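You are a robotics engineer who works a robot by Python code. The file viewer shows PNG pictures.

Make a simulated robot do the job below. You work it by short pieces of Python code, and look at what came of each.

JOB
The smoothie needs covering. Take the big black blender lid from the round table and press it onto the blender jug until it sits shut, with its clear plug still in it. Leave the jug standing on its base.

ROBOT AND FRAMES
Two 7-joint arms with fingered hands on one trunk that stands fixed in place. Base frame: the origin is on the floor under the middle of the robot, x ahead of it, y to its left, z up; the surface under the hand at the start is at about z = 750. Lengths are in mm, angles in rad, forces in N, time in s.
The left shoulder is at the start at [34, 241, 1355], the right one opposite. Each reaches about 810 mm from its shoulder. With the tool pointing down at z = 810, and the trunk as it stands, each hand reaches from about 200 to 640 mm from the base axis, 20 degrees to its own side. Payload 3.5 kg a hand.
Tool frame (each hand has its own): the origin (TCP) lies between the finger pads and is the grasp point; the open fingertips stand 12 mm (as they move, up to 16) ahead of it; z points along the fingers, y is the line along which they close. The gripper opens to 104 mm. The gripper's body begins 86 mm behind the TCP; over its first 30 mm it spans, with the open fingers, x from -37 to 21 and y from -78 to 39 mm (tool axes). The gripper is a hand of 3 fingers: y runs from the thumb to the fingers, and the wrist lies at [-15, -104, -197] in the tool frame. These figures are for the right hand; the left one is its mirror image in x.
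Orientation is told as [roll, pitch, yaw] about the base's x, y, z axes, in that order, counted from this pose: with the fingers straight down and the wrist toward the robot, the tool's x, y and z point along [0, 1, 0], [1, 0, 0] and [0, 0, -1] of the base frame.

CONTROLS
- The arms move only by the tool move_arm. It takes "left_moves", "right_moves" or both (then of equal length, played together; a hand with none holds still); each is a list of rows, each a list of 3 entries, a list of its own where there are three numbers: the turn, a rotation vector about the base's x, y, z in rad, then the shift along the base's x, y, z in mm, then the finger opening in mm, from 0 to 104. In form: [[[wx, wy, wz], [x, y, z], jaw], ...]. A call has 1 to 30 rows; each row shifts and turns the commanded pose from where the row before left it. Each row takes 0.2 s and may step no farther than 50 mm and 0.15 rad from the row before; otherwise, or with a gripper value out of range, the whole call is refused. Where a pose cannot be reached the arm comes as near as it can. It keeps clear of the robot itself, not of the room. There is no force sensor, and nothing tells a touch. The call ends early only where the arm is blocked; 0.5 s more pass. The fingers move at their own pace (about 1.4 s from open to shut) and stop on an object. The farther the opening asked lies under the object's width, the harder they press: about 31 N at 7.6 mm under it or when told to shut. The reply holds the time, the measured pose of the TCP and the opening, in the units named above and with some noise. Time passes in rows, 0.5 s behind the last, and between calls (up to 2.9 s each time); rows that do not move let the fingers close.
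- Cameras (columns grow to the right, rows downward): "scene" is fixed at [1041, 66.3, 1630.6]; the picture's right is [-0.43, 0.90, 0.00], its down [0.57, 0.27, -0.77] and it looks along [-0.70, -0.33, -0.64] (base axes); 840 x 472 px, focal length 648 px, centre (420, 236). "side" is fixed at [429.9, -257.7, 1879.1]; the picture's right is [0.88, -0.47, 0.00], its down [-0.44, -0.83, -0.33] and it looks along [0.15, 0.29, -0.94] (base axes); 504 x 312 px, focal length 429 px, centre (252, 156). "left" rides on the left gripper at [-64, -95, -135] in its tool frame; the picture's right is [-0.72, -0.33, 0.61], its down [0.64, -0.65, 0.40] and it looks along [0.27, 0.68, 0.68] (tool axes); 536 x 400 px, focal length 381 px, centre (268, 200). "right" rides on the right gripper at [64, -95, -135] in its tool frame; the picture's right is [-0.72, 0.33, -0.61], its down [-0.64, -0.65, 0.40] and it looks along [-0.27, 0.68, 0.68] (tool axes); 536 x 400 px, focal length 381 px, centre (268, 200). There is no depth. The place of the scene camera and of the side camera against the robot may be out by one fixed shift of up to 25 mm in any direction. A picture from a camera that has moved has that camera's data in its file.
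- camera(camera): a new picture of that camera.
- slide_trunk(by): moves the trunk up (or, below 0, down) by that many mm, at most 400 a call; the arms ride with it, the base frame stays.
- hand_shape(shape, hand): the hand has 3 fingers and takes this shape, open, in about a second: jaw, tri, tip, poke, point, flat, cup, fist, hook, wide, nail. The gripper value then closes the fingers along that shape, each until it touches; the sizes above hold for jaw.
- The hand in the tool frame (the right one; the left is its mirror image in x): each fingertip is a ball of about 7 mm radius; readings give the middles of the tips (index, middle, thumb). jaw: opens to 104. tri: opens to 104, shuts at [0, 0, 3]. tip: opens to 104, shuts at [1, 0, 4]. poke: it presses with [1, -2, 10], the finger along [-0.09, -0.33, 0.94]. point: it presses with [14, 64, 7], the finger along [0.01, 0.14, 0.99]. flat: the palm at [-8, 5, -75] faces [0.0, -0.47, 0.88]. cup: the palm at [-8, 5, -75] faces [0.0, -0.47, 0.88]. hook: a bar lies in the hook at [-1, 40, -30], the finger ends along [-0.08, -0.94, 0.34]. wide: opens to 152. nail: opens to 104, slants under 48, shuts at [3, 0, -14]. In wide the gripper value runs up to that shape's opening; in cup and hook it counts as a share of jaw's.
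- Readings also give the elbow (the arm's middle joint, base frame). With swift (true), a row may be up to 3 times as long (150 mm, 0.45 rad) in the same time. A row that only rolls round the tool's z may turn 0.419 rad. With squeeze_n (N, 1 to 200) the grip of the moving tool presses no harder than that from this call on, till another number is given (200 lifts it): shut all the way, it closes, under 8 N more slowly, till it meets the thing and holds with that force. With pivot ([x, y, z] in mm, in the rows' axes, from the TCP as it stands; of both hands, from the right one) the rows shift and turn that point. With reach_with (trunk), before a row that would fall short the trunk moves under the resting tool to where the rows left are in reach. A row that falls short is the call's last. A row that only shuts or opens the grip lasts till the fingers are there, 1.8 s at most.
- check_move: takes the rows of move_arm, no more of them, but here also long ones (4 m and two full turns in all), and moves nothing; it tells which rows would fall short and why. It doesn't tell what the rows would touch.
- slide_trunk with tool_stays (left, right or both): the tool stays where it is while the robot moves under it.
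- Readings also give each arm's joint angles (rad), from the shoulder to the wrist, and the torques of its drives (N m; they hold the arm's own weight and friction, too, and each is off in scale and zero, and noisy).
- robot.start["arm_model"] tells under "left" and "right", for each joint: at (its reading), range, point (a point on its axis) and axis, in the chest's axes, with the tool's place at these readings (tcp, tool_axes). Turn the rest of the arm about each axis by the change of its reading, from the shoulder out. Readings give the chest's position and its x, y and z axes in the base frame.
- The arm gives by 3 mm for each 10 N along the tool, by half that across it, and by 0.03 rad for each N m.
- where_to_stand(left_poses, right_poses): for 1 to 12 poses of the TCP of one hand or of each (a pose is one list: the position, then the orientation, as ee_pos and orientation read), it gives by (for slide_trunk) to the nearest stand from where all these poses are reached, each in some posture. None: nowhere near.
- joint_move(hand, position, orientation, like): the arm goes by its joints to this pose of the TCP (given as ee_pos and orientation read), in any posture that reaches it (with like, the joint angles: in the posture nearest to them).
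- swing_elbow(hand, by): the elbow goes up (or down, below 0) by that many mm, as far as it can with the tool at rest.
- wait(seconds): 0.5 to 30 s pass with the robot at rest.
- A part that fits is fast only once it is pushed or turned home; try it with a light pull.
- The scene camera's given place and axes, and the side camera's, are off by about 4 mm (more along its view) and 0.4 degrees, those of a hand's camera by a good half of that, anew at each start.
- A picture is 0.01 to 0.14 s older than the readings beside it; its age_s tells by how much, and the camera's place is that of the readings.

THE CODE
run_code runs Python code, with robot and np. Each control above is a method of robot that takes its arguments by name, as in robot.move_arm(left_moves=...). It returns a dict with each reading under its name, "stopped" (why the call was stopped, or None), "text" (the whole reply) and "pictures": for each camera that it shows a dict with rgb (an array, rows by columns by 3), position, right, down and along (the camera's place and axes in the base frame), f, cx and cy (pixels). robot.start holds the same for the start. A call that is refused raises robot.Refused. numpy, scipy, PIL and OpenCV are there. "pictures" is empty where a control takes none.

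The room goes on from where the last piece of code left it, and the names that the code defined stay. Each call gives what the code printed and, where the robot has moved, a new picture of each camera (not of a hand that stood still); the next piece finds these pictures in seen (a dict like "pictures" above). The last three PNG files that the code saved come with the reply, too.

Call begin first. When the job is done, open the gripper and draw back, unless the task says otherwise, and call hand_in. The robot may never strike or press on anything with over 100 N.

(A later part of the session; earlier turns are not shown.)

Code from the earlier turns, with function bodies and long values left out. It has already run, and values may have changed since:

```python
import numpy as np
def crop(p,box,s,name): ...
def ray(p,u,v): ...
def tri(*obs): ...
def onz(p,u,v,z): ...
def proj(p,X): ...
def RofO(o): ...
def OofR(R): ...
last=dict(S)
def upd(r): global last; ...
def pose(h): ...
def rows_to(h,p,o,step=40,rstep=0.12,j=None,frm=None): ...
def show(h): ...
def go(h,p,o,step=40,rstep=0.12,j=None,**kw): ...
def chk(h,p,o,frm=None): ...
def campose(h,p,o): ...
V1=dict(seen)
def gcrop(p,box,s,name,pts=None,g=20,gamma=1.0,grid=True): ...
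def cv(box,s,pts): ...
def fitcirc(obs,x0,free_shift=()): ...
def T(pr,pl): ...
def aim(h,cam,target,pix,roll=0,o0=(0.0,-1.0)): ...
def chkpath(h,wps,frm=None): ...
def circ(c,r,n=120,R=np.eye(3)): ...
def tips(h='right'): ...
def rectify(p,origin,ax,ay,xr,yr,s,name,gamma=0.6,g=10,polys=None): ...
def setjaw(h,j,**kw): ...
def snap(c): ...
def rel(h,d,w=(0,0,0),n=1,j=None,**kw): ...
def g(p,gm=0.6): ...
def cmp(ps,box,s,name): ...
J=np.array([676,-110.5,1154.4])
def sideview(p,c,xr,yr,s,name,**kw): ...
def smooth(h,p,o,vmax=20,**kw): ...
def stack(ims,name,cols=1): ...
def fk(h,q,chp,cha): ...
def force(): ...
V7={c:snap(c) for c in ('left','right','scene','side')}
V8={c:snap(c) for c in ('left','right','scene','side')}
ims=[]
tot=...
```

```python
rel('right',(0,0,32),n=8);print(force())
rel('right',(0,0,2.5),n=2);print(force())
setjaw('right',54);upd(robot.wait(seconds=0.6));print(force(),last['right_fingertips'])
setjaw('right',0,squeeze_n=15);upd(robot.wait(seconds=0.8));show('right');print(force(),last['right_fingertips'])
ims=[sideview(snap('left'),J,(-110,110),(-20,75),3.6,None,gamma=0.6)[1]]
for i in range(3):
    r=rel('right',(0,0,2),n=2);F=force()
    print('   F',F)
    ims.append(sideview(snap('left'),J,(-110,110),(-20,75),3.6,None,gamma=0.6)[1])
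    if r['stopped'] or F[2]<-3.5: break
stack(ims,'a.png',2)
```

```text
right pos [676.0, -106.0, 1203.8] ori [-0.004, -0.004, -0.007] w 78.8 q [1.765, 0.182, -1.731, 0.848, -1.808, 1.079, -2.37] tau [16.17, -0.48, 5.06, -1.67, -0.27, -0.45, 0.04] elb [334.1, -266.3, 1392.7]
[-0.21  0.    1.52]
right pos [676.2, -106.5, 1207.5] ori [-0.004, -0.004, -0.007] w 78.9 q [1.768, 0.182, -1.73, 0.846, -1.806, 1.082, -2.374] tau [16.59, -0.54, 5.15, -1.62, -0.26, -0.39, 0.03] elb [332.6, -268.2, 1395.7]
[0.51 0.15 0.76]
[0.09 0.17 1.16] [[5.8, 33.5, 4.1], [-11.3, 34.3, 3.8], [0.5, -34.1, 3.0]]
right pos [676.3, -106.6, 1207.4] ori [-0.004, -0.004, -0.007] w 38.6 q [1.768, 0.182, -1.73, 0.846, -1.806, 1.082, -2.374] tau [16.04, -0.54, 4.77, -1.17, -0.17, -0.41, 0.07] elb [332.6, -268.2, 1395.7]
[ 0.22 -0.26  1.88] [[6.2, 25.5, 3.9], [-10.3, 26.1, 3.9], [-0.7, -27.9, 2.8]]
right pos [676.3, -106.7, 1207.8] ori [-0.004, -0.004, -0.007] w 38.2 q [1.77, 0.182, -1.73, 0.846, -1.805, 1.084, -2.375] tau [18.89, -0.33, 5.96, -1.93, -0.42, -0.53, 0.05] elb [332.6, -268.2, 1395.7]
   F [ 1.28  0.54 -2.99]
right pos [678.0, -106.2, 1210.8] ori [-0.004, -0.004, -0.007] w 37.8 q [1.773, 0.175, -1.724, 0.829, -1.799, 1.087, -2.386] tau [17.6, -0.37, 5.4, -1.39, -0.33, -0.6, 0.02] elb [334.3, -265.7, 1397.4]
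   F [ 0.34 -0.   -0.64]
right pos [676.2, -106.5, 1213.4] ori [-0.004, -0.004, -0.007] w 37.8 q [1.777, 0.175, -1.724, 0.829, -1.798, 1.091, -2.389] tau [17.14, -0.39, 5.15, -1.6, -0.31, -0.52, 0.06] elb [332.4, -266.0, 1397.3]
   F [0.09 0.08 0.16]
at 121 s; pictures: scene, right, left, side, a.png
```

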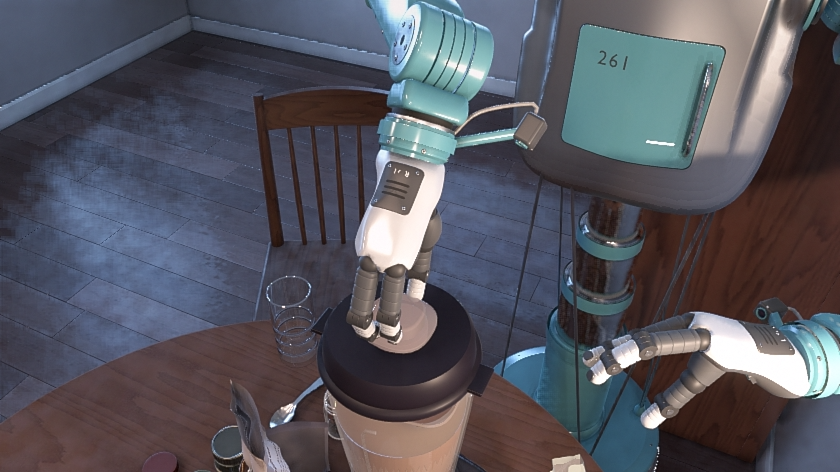

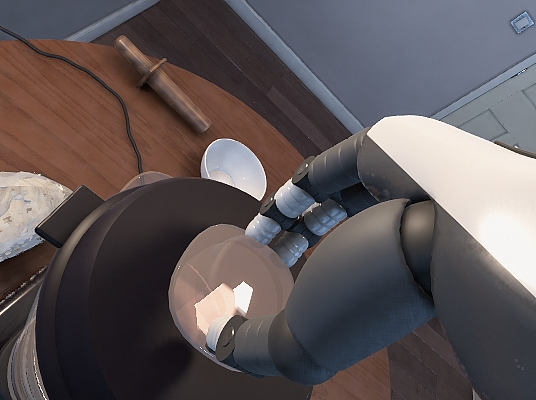

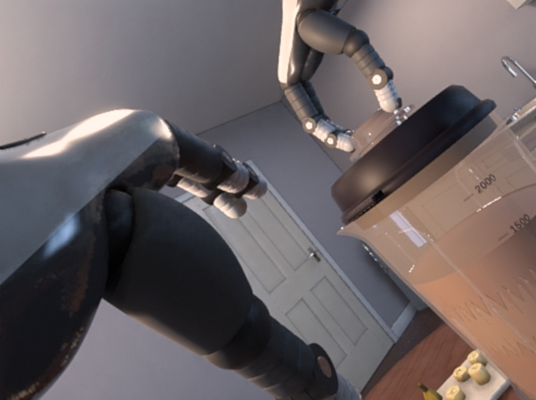

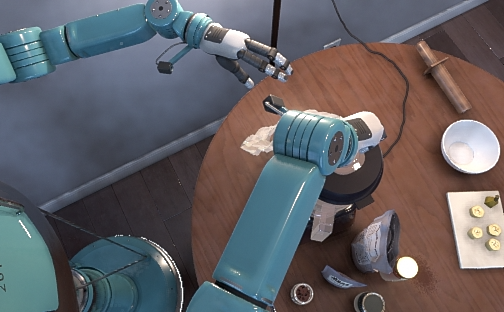

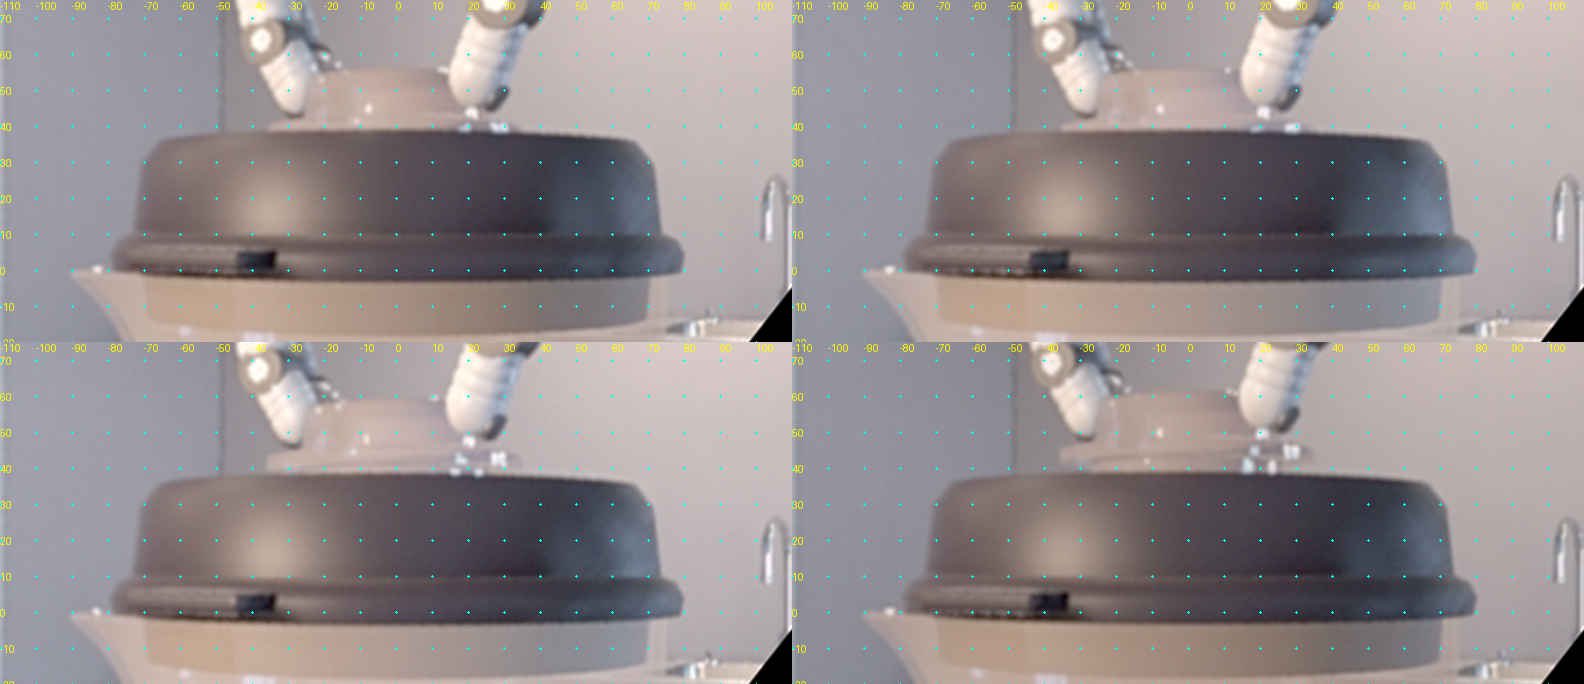

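```python
ims=[];tot=0
for dz in (-3,-3,-3,-4,-4,-4):
    r=rel('right',(0,0,dz),n=3);tot+=dz;F=force()
    print('   cmd',tot,'F',F,last['right_fingertips'])
    ims.append(sideview(snap('left'),J,(-60,60),(25,75),6.5,None,gamma=0.8)[1])
    if r['stopped'] or F[2]>26 or np.hypot(F[0],F[1])>8: break
stack(ims,'a.png',2)
```

```text
right pos [676.8, -106.1, 1208.6] ori [-0.004, -0.004, -0.007] w 37.8 q [1.77, 0.178, -1.728, 0.838, -1.803, 1.084, -2.379] tau [16.04, 0.28, 4.83, -1.01, -0.33, -0.53, 0.09] elb [332.7, -264.1, 1396.8]
   cmd -3 F [-0.79 -0.    1.98] [[6.3, 25.6, 4.0], [-10.5, 25.6, 4.4], [-0.7, -27.9, 2.8]]
right pos [676.2, -106.3, 1207.4] ori [-0.004, -0.004, -0.007] w 37.9 q [1.768, 0.178, -1.73, 0.843, -1.806, 1.082, -2.374] tau [15.69, -0.38, 4.9, -0.57, -0.06, -0.5, 0.11] elb [332.7, -264.1, 1396.8]
   cmd -6 F [ 0.14 -0.85  2.35] [[6.3, 25.6, 4.0], [-10.5, 25.6, 4.4], [-0.7, -27.9, 2.8]]
right pos [676.2, -106.6, 1207.0] ori [-0.006, -0.008, -0.008] w 38.0 q [1.766, 0.182, -1.73, 0.845, -1.81, 1.077, -2.372] tau [12.08, -0.03, 3.38, -0.39, 0.12, -0.09, 0.04] elb [331.8, -268.8, 1396.3]
   cmd -9 F [-0.69 -0.46  8.15] [[6.3, 25.6, 4.0], [-10.5, 25.6, 4.4], [-0.7, -27.9, 2.8]]
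right pos [677.6, -106.5, 1206.9] ori [-0.004, -0.01, -0.006] w 38.5 q [1.765, 0.182, -1.731, 0.846, -1.812, 1.073, -2.37] tau [9.26, -0.42, 2.29, -0.28, 0.52, 0.35, -0.02] elb [331.8, -268.8, 1396.3]
   cmd -13 F [ 0.03 -0.55 12.42] [[6.0, 25.7, 4.3], [-10.5, 25.6, 4.4], [-0.7, -27.4, 2.8]]
right pos [678.0, -106.5, 1206.5] ori [-0.004, -0.012, -0.006] w 39.4 q [1.763, 0.182, -1.731, 0.845, -1.813, 1.07, -2.368] tau [6.49, -1.02, 1.12, 0.01, 0.65, 0.5, 0.0] elb [334.2, -267.7, 1396.6]
   cmd -17 F [-1.43 -1.2  17.19] [[5.0, 25.5, 3.7], [-9.7, 26.2, 3.6], [-0.7, -27.4, 2.8]]
right pos [677.0, -107.2, 1206.1] ori [-0.003, -0.017, -0.006] w 39.3 q [1.761, 0.183, -1.731, 0.85, -1.819, 1.065, -2.363] tau [2.73, -0.93, -0.43, 0.64, 1.01, 1.08, -0.03] elb [331.2, -267.6, 1394.1]
   cmd -21 F [-0.98 -1.08 22.96] [[5.0, 25.5, 3.7], [-9.7, 26.2, 3.6], [-0.7, -27.4, 2.8]]
at 126 s; pictures: scene, right, side, a.png
```

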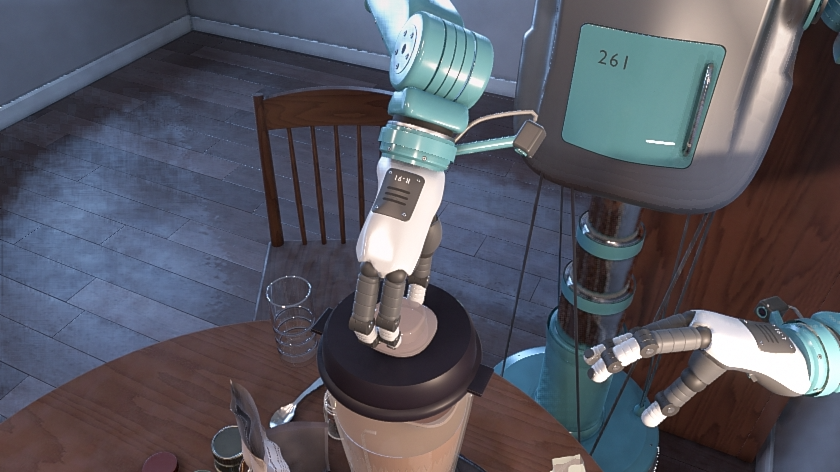

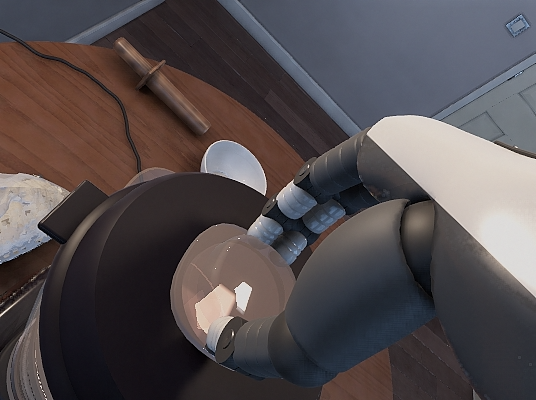

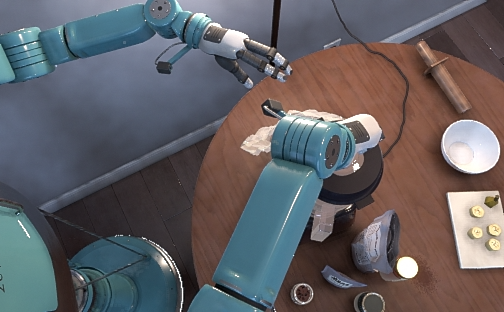

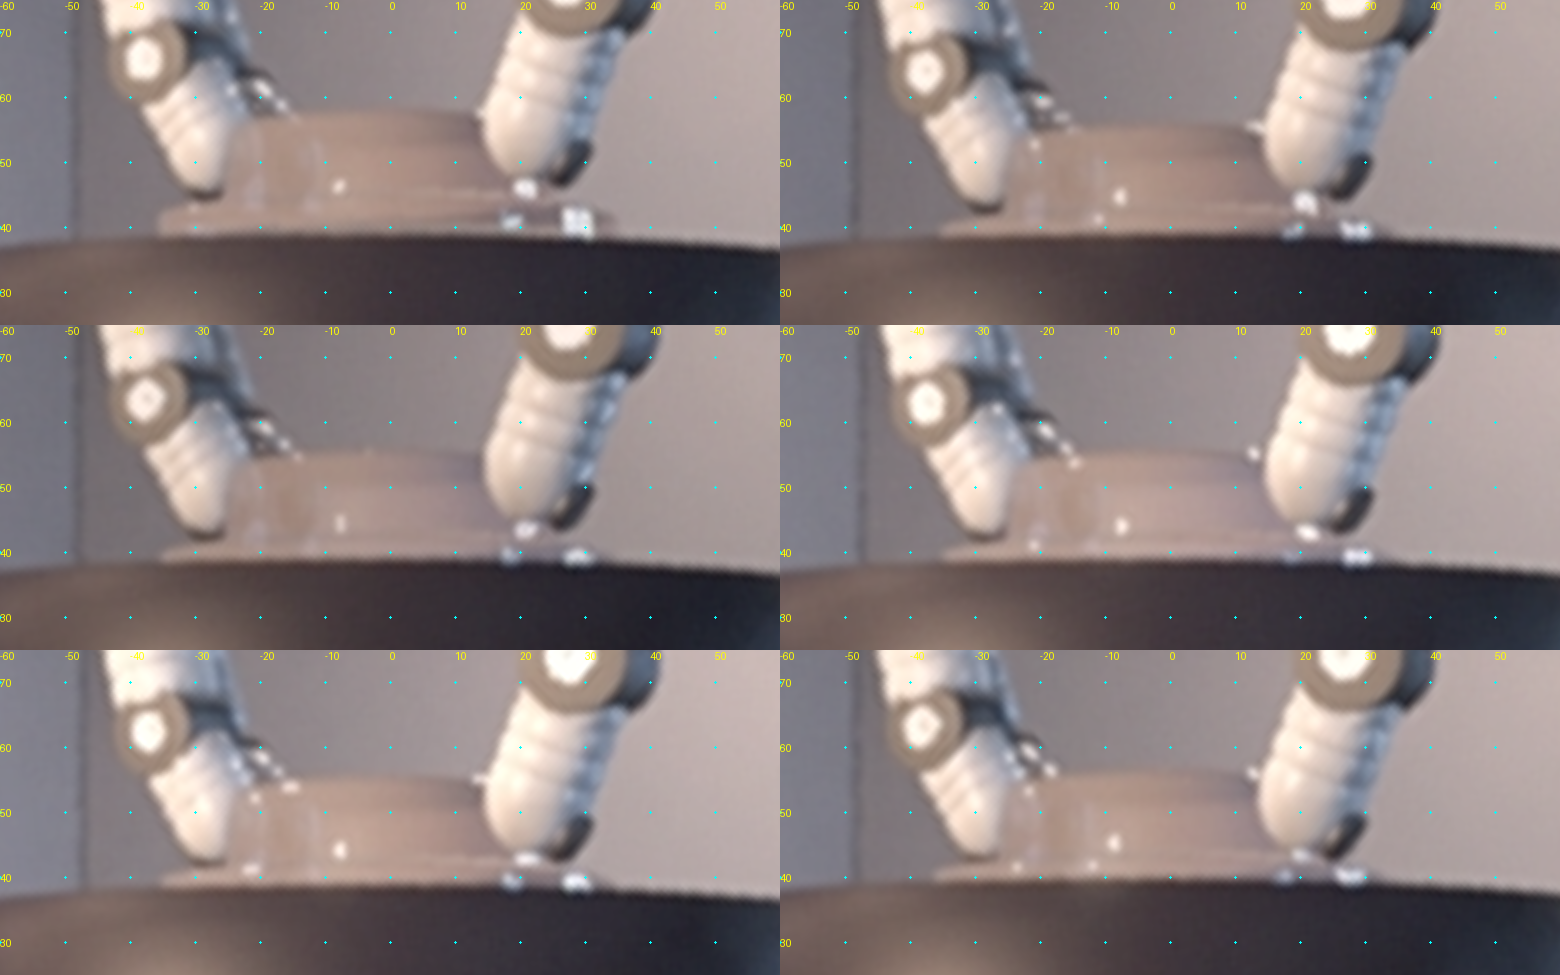

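```python
rel('right',(0,0,12),n=5);tot+=12;print(tot,force())
ims=[]
for i in range(8):
    r=rel('right',(0,0,0.7 if i else 1.5),n=1);tot+=0.7 if i else 1.5
    Fs=[force()]
    for k in range(2):
        upd(robot.wait(seconds=0.5));Fs.append(force())
    F=np.mean(Fs,0);print('   cmd',round(tot,1),'F',F)
    ims.append(sideview(snap('left'),J,(-60,60),(25,70),6.5,None,gamma=0.8)[1])
    if F[2]<-1.3: break
stack(ims,'a.png',2)
```

```text
right pos [676.5, -107.0, 1207.5] ori [-0.007, -0.008, -0.006] w 38.5 q [1.766, 0.18, -1.73, 0.846, -1.812, 1.077, -2.37] tau [13.21, -0.84, 3.77, -1.09, 0.21, 0.14, -0.04] elb [331.8, -270.5, 1393.6]
-9 [1.55 0.04 5.91]
right pos [677.5, -106.4, 1207.4] ori [-0.007, -0.006, -0.006] w 37.8 q [1.768, 0.18, -1.73, 0.843, -1.808, 1.079, -2.374] tau [14.22, -0.48, 4.35, -0.99, -0.04, -0.27, 0.08] elb [334.5, -267.9, 1397.1]
   cmd -7.5 F [ 0.27 -0.25  4.58]
right pos [677.4, -106.4, 1207.3] ori [-0.007, -0.006, -0.006] w 37.8 q [1.766, 0.18, -1.73, 0.843, -1.81, 1.079, -2.374] tau [14.27, -0.52, 4.12, -0.89, 0.06, -0.14, 0.06] elb [334.5, -267.9, 1397.1]
   cmd -6.8 F [ 0.57 -0.19  4.68]
right pos [677.4, -106.4, 1207.4] ori [-0.007, -0.006, -0.006] w 37.8 q [1.768, 0.18, -1.73, 0.843, -1.808, 1.079, -2.374] tau [15.3, -0.73, 4.55, -1.3, 0.06, -0.06, -0.01] elb [334.5, -267.9, 1397.1]
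   cmd -6.1 F [ 1.35 -0.03  3.43]
right pos [677.3, -106.5, 1207.8] ori [-0.006, -0.006, -0.006] w 36.1 q [1.768, 0.178, -1.728, 0.84, -1.806, 1.082, -2.375] tau [15.82, -0.82, 4.67, -1.29, 0.02, -0.13, -0.02] elb [334.3, -266.8, 1394.5]
   cmd -5.4 F [0.91 0.05 2.03]
right pos [677.1, -106.9, 1209.1] ori [-0.006, -0.004, -0.006] w 36.1 q [1.77, 0.178, -1.728, 0.84, -1.805, 1.084, -2.377] tau [17.33, 0.24, 5.35, -1.24, -0.41, -0.64, 0.09] elb [334.3, -266.8, 1394.5]
   cmd -4.7 F [-0.31  0.18 -0.48]
right pos [677.0, -106.8, 1209.3] ori [-0.006, -0.004, -0.008] w 35.8 q [1.77, 0.178, -1.728, 0.84, -1.805, 1.086, -2.377] tau [19.22, -0.97, 6.06, -1.49, -0.28, -0.77, 0.14] elb [334.3, -266.8, 1394.5]
   cmd -4.0 F [ 0.23 -1.22 -3.28]
at 136 s; pictures: scene, right, side, a.png
```

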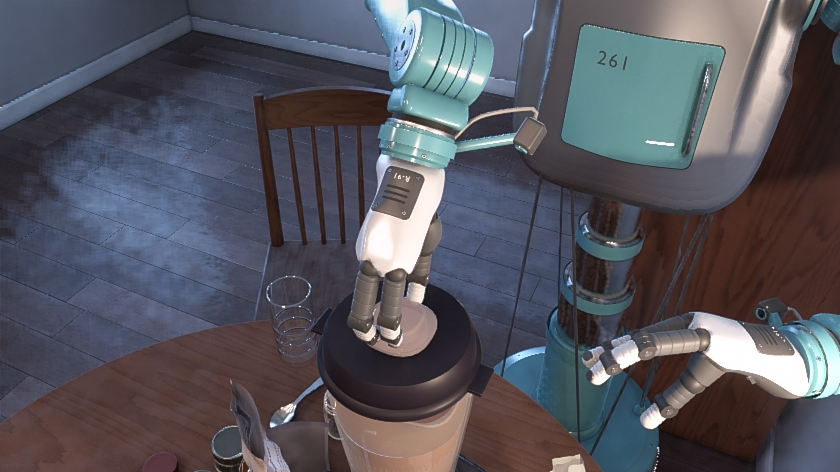

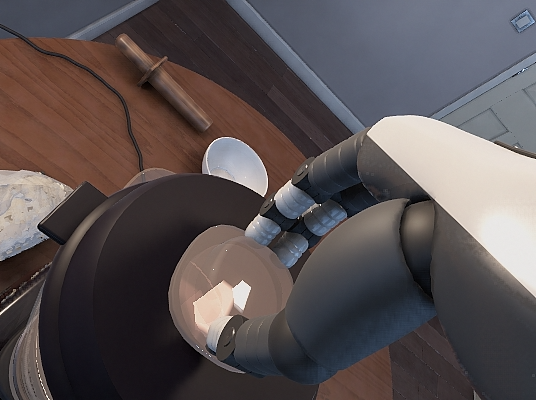

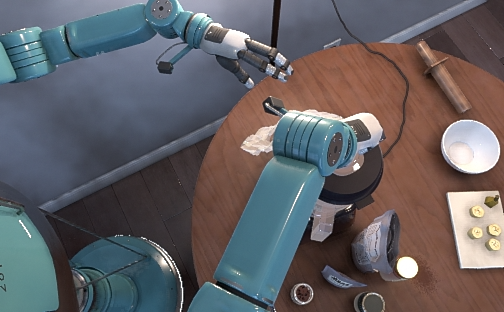

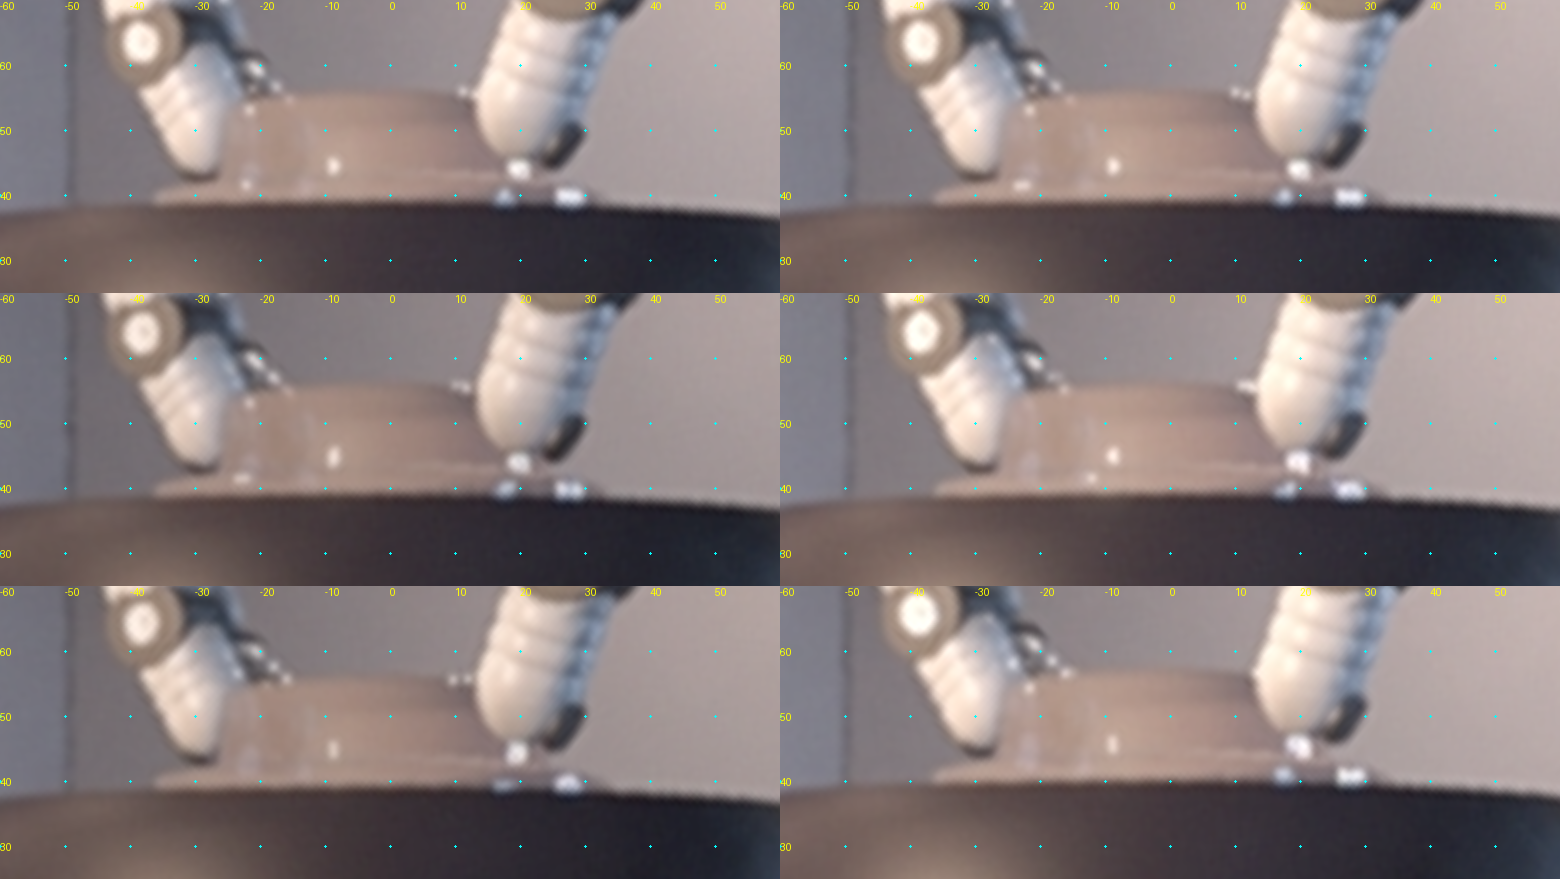

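```python
rel('right',(0,0,-14),n=5);print(force())
upd(robot.wait(seconds=0.5))
rel('right',(0,0,11),n=5);print(force())
setjaw('right',50);upd(robot.wait(seconds=0.6));print(force())
setjaw('right',78);upd(robot.wait(seconds=0.8));show('right');print(force(),last['right_fingertips'])
rel('right',(0,0,-14),n=5);print(force())
rel('right',(0,0,-13),n=5);print(force())
upd(robot.wait(seconds=0.5))
rel('right',(0,0,27),n=7);print(force())
rel('right',(0,0,55),n=5);print(force())
V9={c:snap(c) for c in ('left','right','scene','side')}
sideview(V9['left'],J,(-110,110),(-60,75),5.5,'a.png',gamma=0.6)
gcrop(V9['scene'],(300,270,510,470),5,'b.png',gamma=0.7)
```

```text
right pos [675.9, -107.3, 1205.9] ori [-0.002, -0.013, -0.008] w 38.2 q [1.763, 0.182, -1.73, 0.843, -1.815, 1.07, -2.368] tau [6.86, -0.95, 1.36, 0.34, 0.58, 0.25, 0.03] elb [331.3, -265.0, 1393.2]
[-2.31 -1.72 16.79]
right pos [676.7, -106.8, 1206.7] ori [-0.004, -0.006, -0.006] w 38.7 q [1.768, 0.182, -1.728, 0.846, -1.808, 1.082, -2.372] tau [15.38, 0.32, 4.47, -0.79, 0.02, -0.06, -0.01] elb [333.3, -269.2, 1398.0]
[2.05 0.59 2.45]
[-0.11  0.05  1.43]
right pos [676.3, -106.4, 1205.9] ori [-0.005, -0.004, -0.006] w 78.3 q [1.766, 0.182, -1.73, 0.846, -1.808, 1.08, -2.372] tau [16.5, 0.05, 4.9, -1.37, -0.28, -0.44, 0.06] elb [330.9, -268.0, 1396.2]
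[0.03 0.26 1.14] [[5.5, 46.1, 3.6], [-11.2, 45.3, 3.8], [0.2, -47.0, 3.3]]
right pos [677.6, -105.8, 1198.6] ori [-0.004, -0.009, -0.007] w 77.7 q [1.752, 0.182, -1.733, 0.846, -1.819, 1.065, -2.365] tau [9.42, -0.88, 2.06, -0.49, 0.37, 0.38, -0.02] elb [334.9, -268.7, 1392.3]
[-0.24 -0.4  12.41]
right pos [677.1, -105.5, 1198.7] ori [0.0, -0.011, -0.009] w 78.6 q [1.749, 0.178, -1.731, 0.838, -1.817, 1.061, -2.367] tau [-5.0, -2.6, -3.18, 1.78, 1.98, 1.97, -0.29] elb [336.2, -265.3, 1390.9]
[ 0.3  -2.31 34.83]
right pos [676.3, -106.8, 1206.6] ori [-0.005, -0.002, -0.007] w 80.4 q [1.766, 0.182, -1.728, 0.845, -1.808, 1.082, -2.374] tau [16.78, -0.4, 4.94, -1.72, -0.26, -0.36, 0.01] elb [330.3, -265.4, 1396.1]
[0.66 0.43 0.61]
right pos [675.2, -107.6, 1261.3] ori [-0.005, -0.002, -0.007] w 79.8 q [1.843, 0.145, -1.684, 0.757, -1.751, 1.162, -2.463] tau [15.98, -0.23, 4.82, -1.45, -0.18, -0.47, -0.02] elb [325.1, -255.9, 1421.3]
[-0.15  0.01  1.96]
at 150 s; pictures: scene, right, side, a.png, b.png
```

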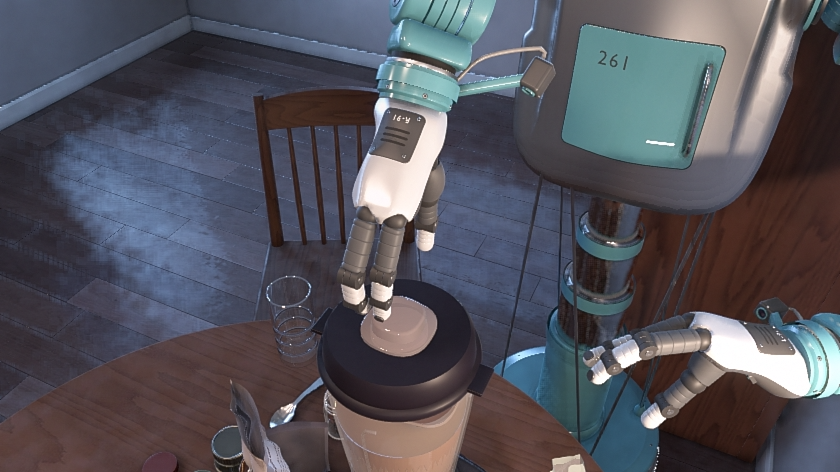

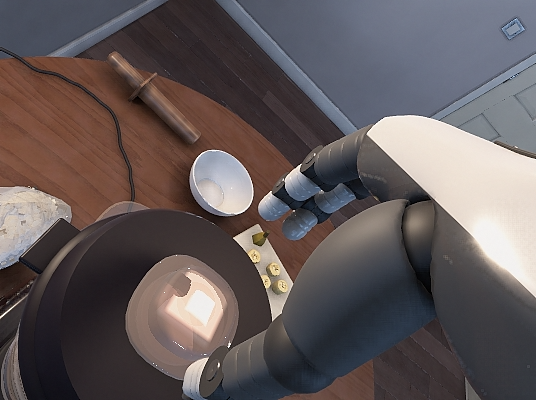

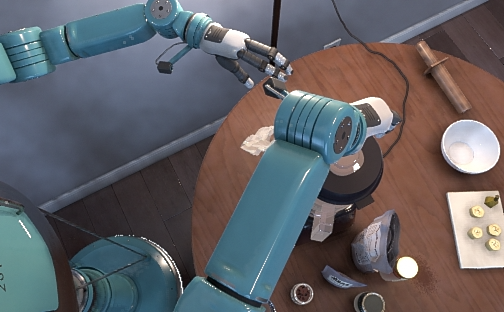

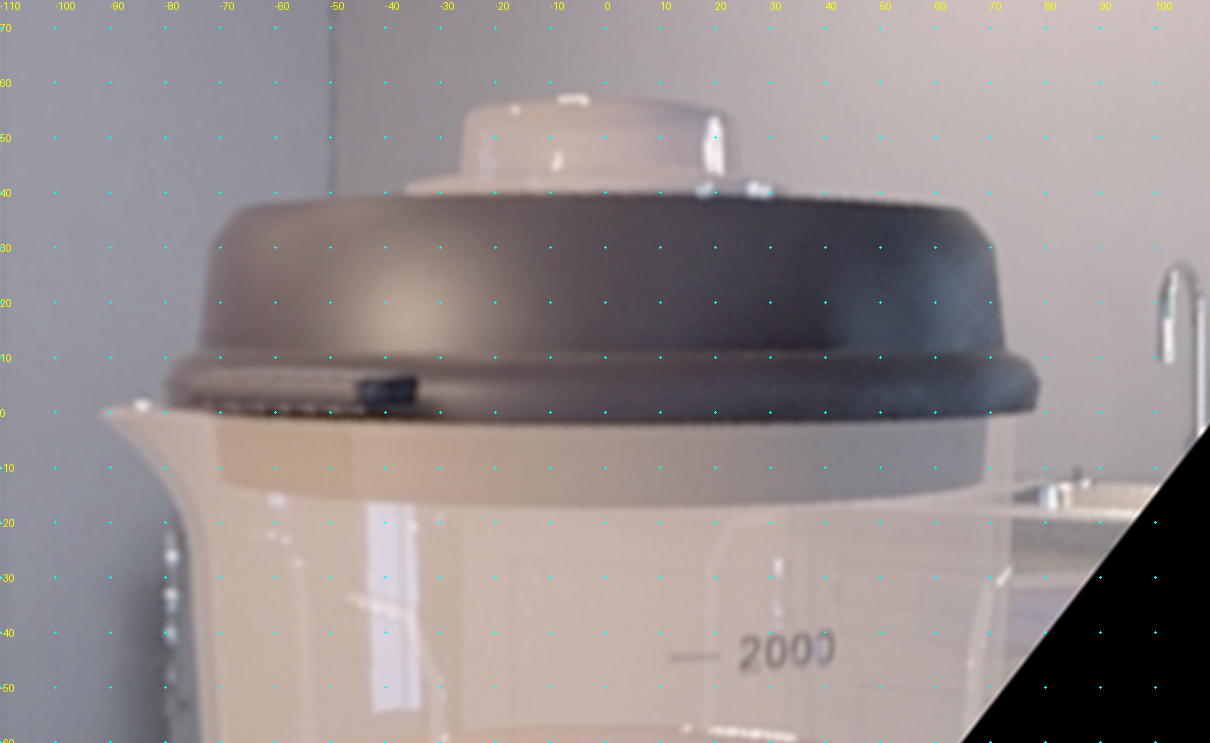

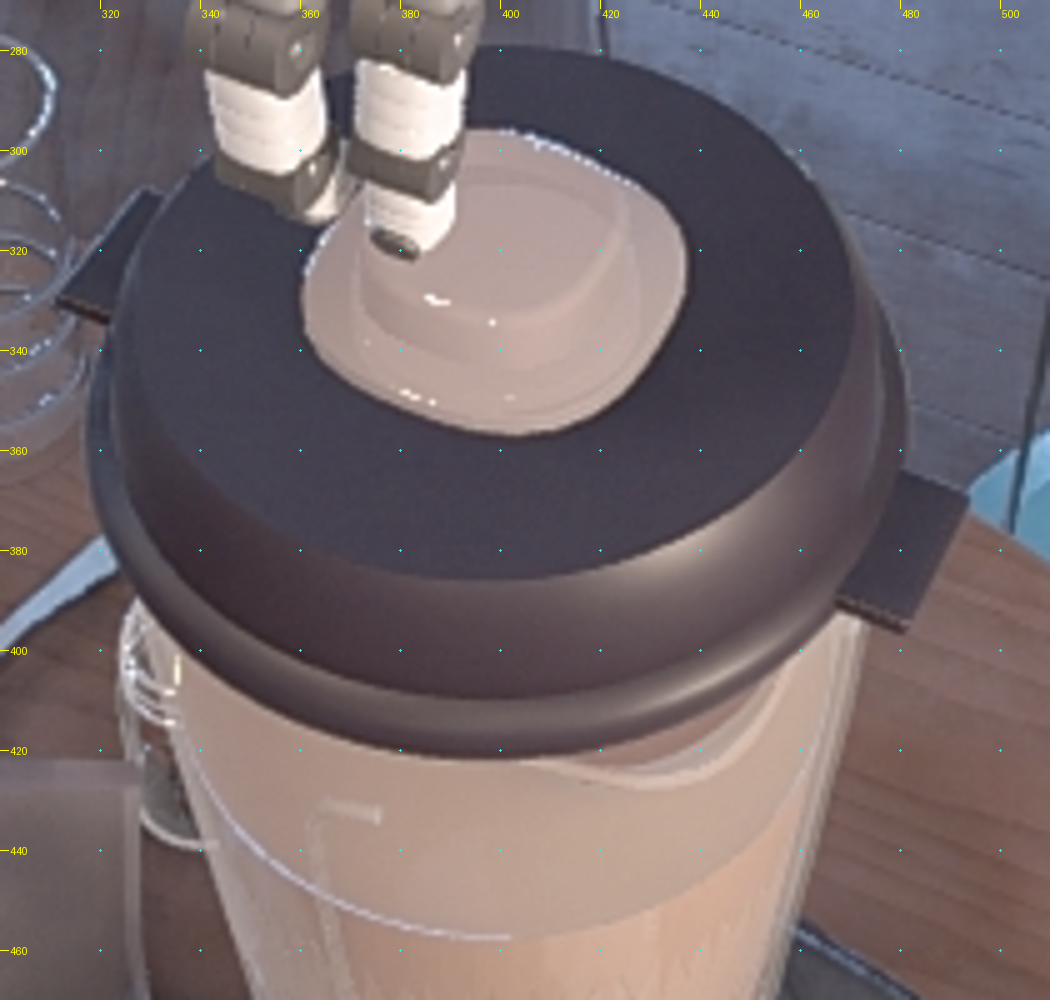

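```python
go('right',(560,-150,1290),(0,0,0.1),step=25,j=104)
go('right',(490,-270,1300),(0,0,0.45),step=30)
go('left',(520,190,1200),(0,-0.5,-0.8),step=30)
go('left',(500,130,1300),(0,0,-0.5),step=30)
upd(robot.wait(seconds=2))
VE={c:snap(c) for c in ('left','right','scene','side')}
cmp([V1['side'],VE['side']],(170,30,504,312),2.3,'a.png')
cmp([V1['right'],VE['right']],(0,30,290,400),2.6,'b.png')
```

```text
right pos [562.3, -149.3, 1290.3] ori [0.0, -0.008, 0.101] w 97.3 q [1.983, 0.604, -1.669, 1.58, -1.773, 1.269, -2.215] tau [12.62, -1.51, 6.92, -1.79, -0.29, -0.31, 0.01] elb [281.4, -387.1, 1447.6]
right pos [491.6, -270.7, 1300.4] ori [-0.002, 0.004, 0.454] w 97.3 q [2.011, 1.072, -1.599, 1.794, -1.497, 1.227, -2.833] tau [10.06, -3.44, 6.74, -1.61, -0.11, -0.46, 0.11] elb [190.6, -488.8, 1416.8]
STOPPED stopped in row 6 (left hand): the arm was blocked; the commanded pose is now the measured one
left pos [564.5, 150.4, 1185.8] ori [0.0, -0.667, -0.867] w 103.7 q [0.941, 0.892, -0.895, 1.709, 1.674, -0.478, -0.497] tau [13.54, 3.08, 7.71, 3.56, 0.38, 0.7, 0.09] elb [207.9, 460.8, 1237.1]
STOPPED stopped in row 2 (left hand): the arm was blocked; the commanded pose is now the measured one
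left pos [562.9, 150.5, 1185.3] ori [-0.013, -0.66, -0.86] w 103.7 q [0.949, 0.894, -0.906, 1.714, 1.653, -0.482, -0.463] tau [14.46, 2.86, 7.03, 3.79, 0.19, 0.85, 0.22] elb [207.8, 462.5, 1241.6]
at 158 s; pictures: scene, right, left, side, a.png, b.png
```

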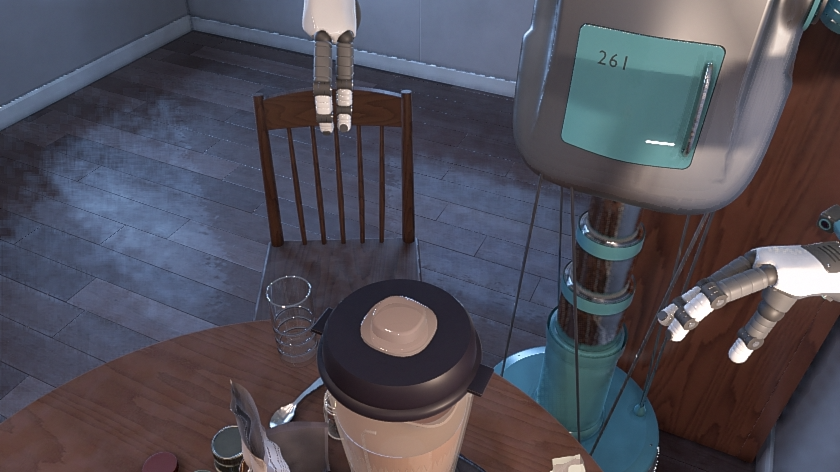

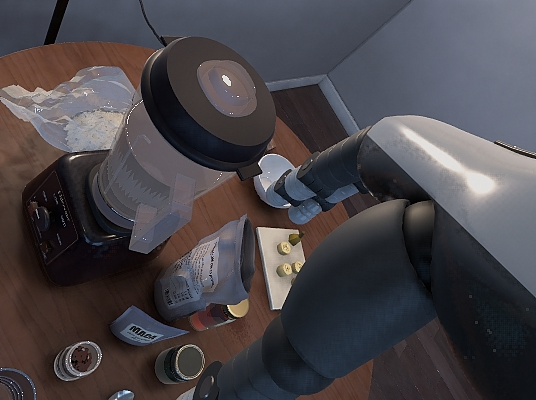

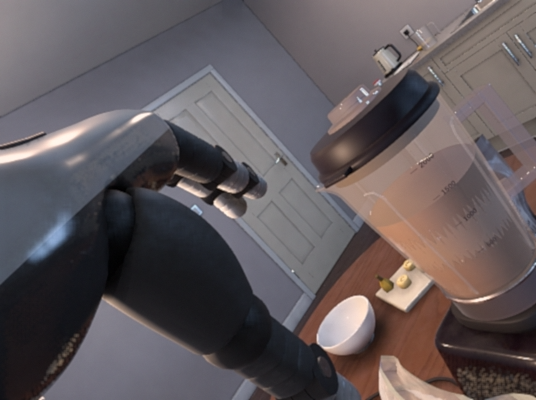

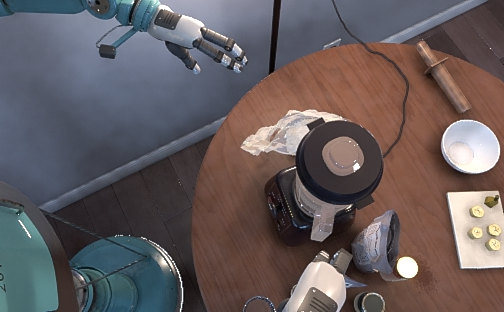

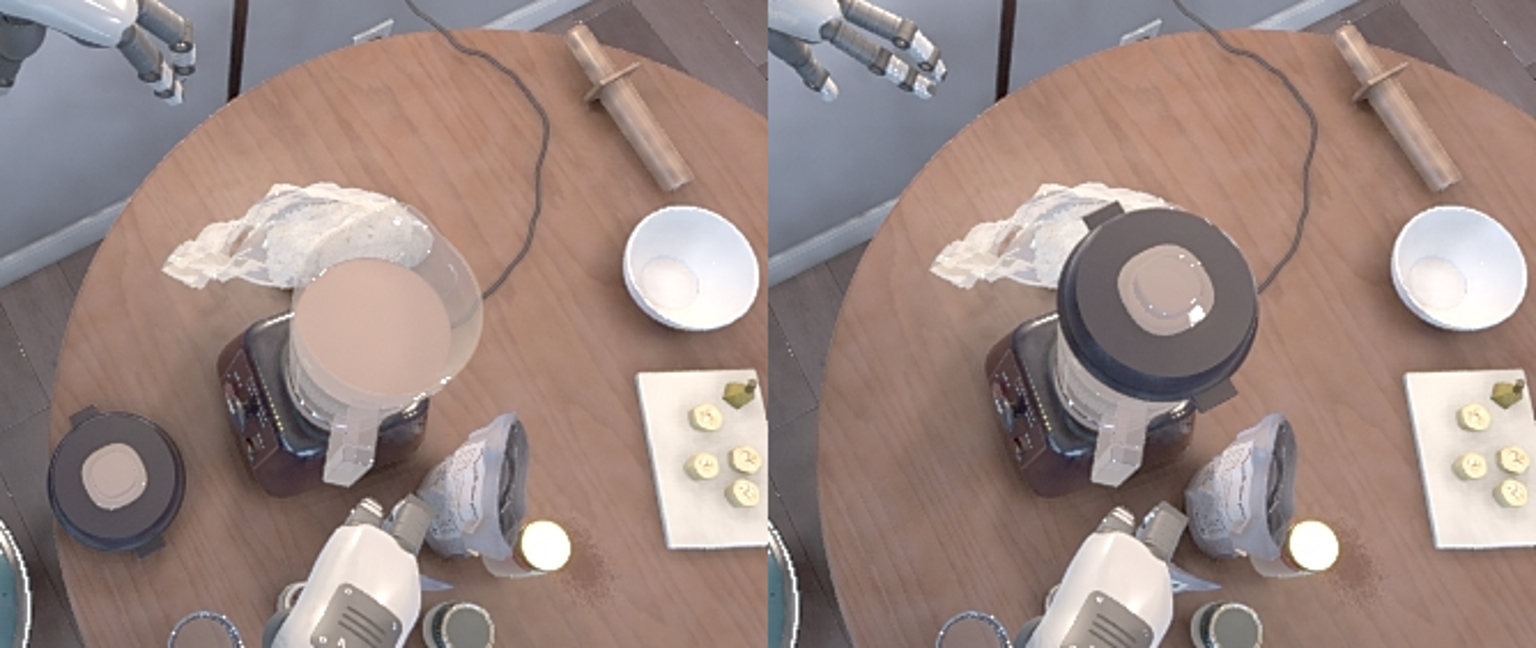

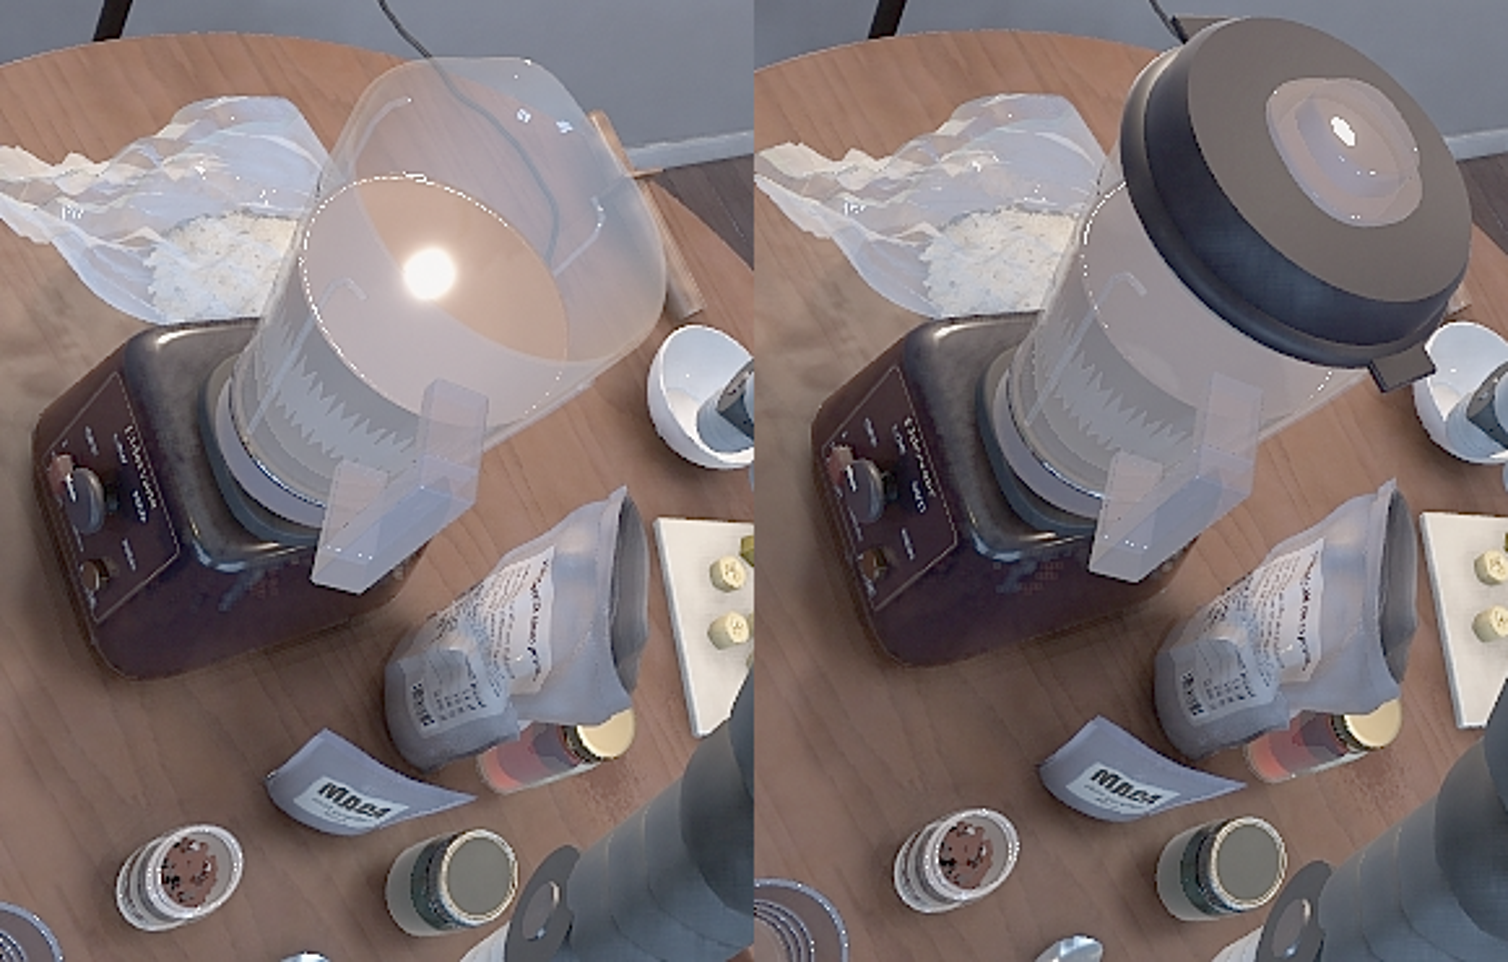

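```python
sd=VE['side']
for u,v in [(80,222),(150,172),(220,126)]:
    print('baseboard',onz(sd,u,v,40))
gcrop(sd,(0,0,300,260),3.5,'a.png',gamma=0.7)
pts,axs,tcp=fk('left',last['left_joint angles'],np.array(last['chest position']),last['chest axes'])
print(pts);show('left')
print(robot.check_move(left_moves=[[[0,-0.05,-0.03],[20,-15,-5],104]])['text'])
```

```text
baseboard [-66.75 386.96  40.  ]
baseboard [290.   452.01  40.  ]
baseboard [667.29 504.36  40.  ]
[[  33.88  173.4  1354.75]
 [  33.88  240.4  1354.76]
 [  78.64  310.93 1319.99]
 [ 207.74  461.42 1241.97]
 [ 295.15  428.2  1246.1 ]
 [ 443.49  314.74 1277.16]
 [ 477.82  274.32 1262.53]]
left pos [563.0, 150.5, 1185.3] ori [-0.011, -0.66, -0.86] w 103.7 q [0.949, 0.894, -0.906, 1.714, 1.651, -0.482, -0.463] tau [13.99, 3.84, 7.59, 3.16, 0.25, 0.78, 0.13] elb [207.8, 462.5, 1241.6]
every row is in reach
left fingertips at the last pose, as now bent (base frame): [[608.0, 93.0, 1215.0], [622.0, 103.0, 1215.0], [557.0, 170.0, 1142.0]]
at 160 s; pictures: scene, side, a.png
```

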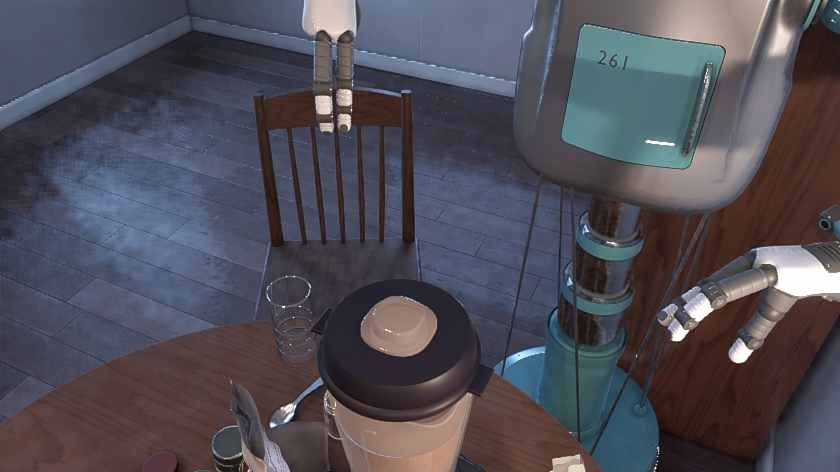

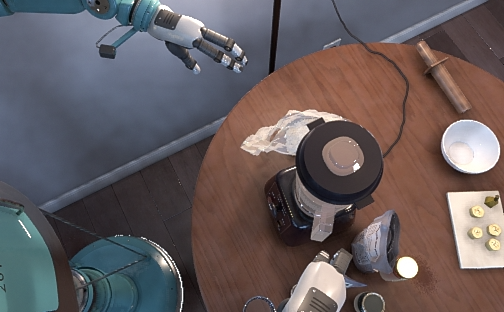

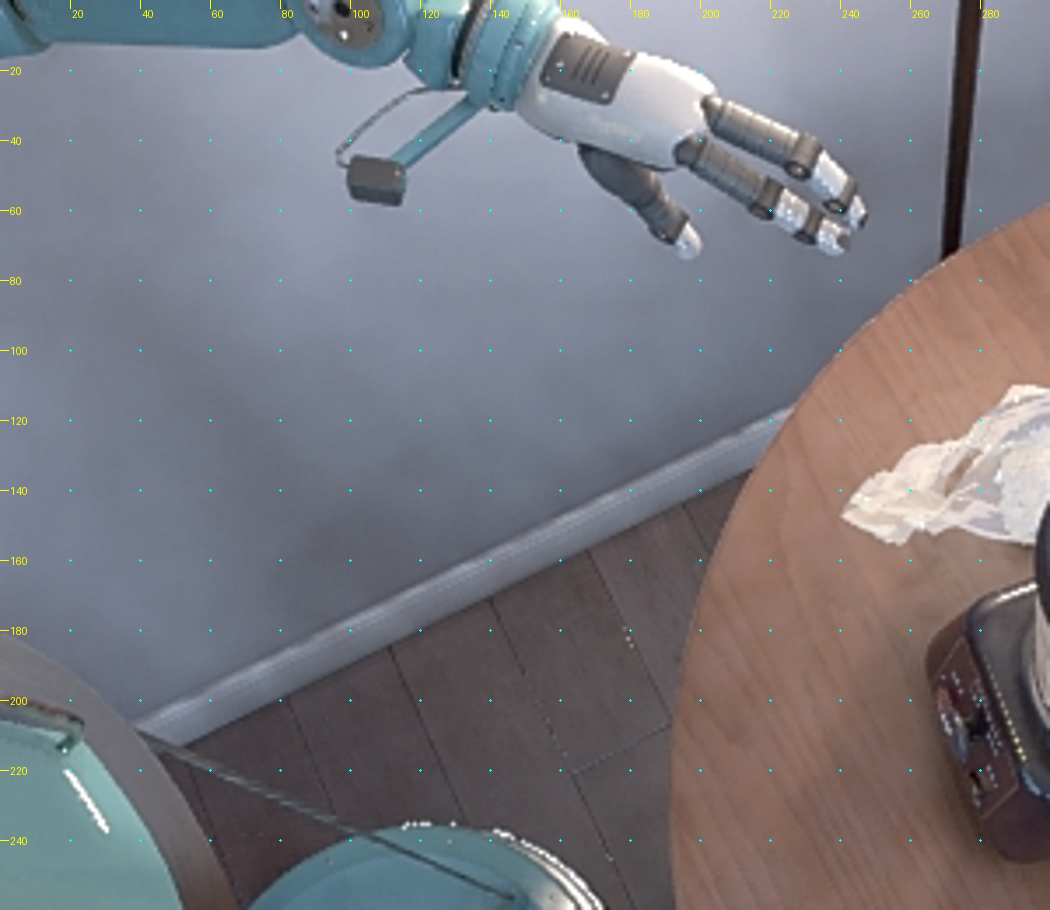

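```python
for u,v in [(80,199),(140,171),(200,143)]:
    print('wall foot',onz(sd,u,v,0))
rel('left',(22,-18,-6),w=(-0.04,-0.04,-0.03),n=4)
if last['left_elbow'][1]>430:
    upd(robot.swing_elbow(hand='left',by=-30));show('left')
upd(robot.wait(seconds=1));show('left');show('right');print(tips('left'))
VF={c:snap(c) for c in ('left','scene')}
sideview(VF['left'],J,(-130,130),(-120,80),4.5,'a.png',gamma=0.7)
```

```text
wall foot [-40.82 498.81   0.  ]
wall foot [248.43 493.41   0.  ]
wall foot [550.9  487.76   0.  ]
left pos [585.5, 130.0, 1179.4] ori [-0.004, -0.707, -0.888] w 103.7 q [0.934, 0.78, -0.867, 1.592, 1.742, -0.492, -0.637] tau [15.2, 2.23, 7.31, 3.34, 0.18, 0.7, 0.18] elb [223.7, 437.7, 1222.7]
left pos [584.5, 131.2, 1178.1] ori [-0.009, -0.706, -0.889] w 103.7 q [0.813, 0.684, -0.649, 1.592, 1.595, -0.634, -0.613] tau [15.35, 3.25, 6.4, 5.26, 0.3, 0.78, 0.18] elb [219.4, 418.3, 1195.6]
left pos [585.9, 130.2, 1179.4] ori [-0.005, -0.705, -0.888] w 103.7 q [0.815, 0.686, -0.651, 1.593, 1.593, -0.63, -0.611] tau [14.75, 3.05, 6.79, 4.62, 0.24, 0.73, 0.1] elb [219.4, 418.3, 1195.6]
right pos [491.2, -270.2, 1300.8] ori [-0.001, 0.006, 0.454] w 97.3 q [2.007, 1.068, -1.599, 1.792, -1.501, 1.225, -2.831] tau [10.22, -3.0, 6.76, -1.4, -0.05, -0.53, 0.06] elb [189.9, -492.9, 1416.5]
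[[ 610.47   90.78 1214.58]
 [ 623.85  100.47 1214.73]
 [ 558.54  163.67 1140.25]]
at 166 s; pictures: scene, left, side, a.png
```

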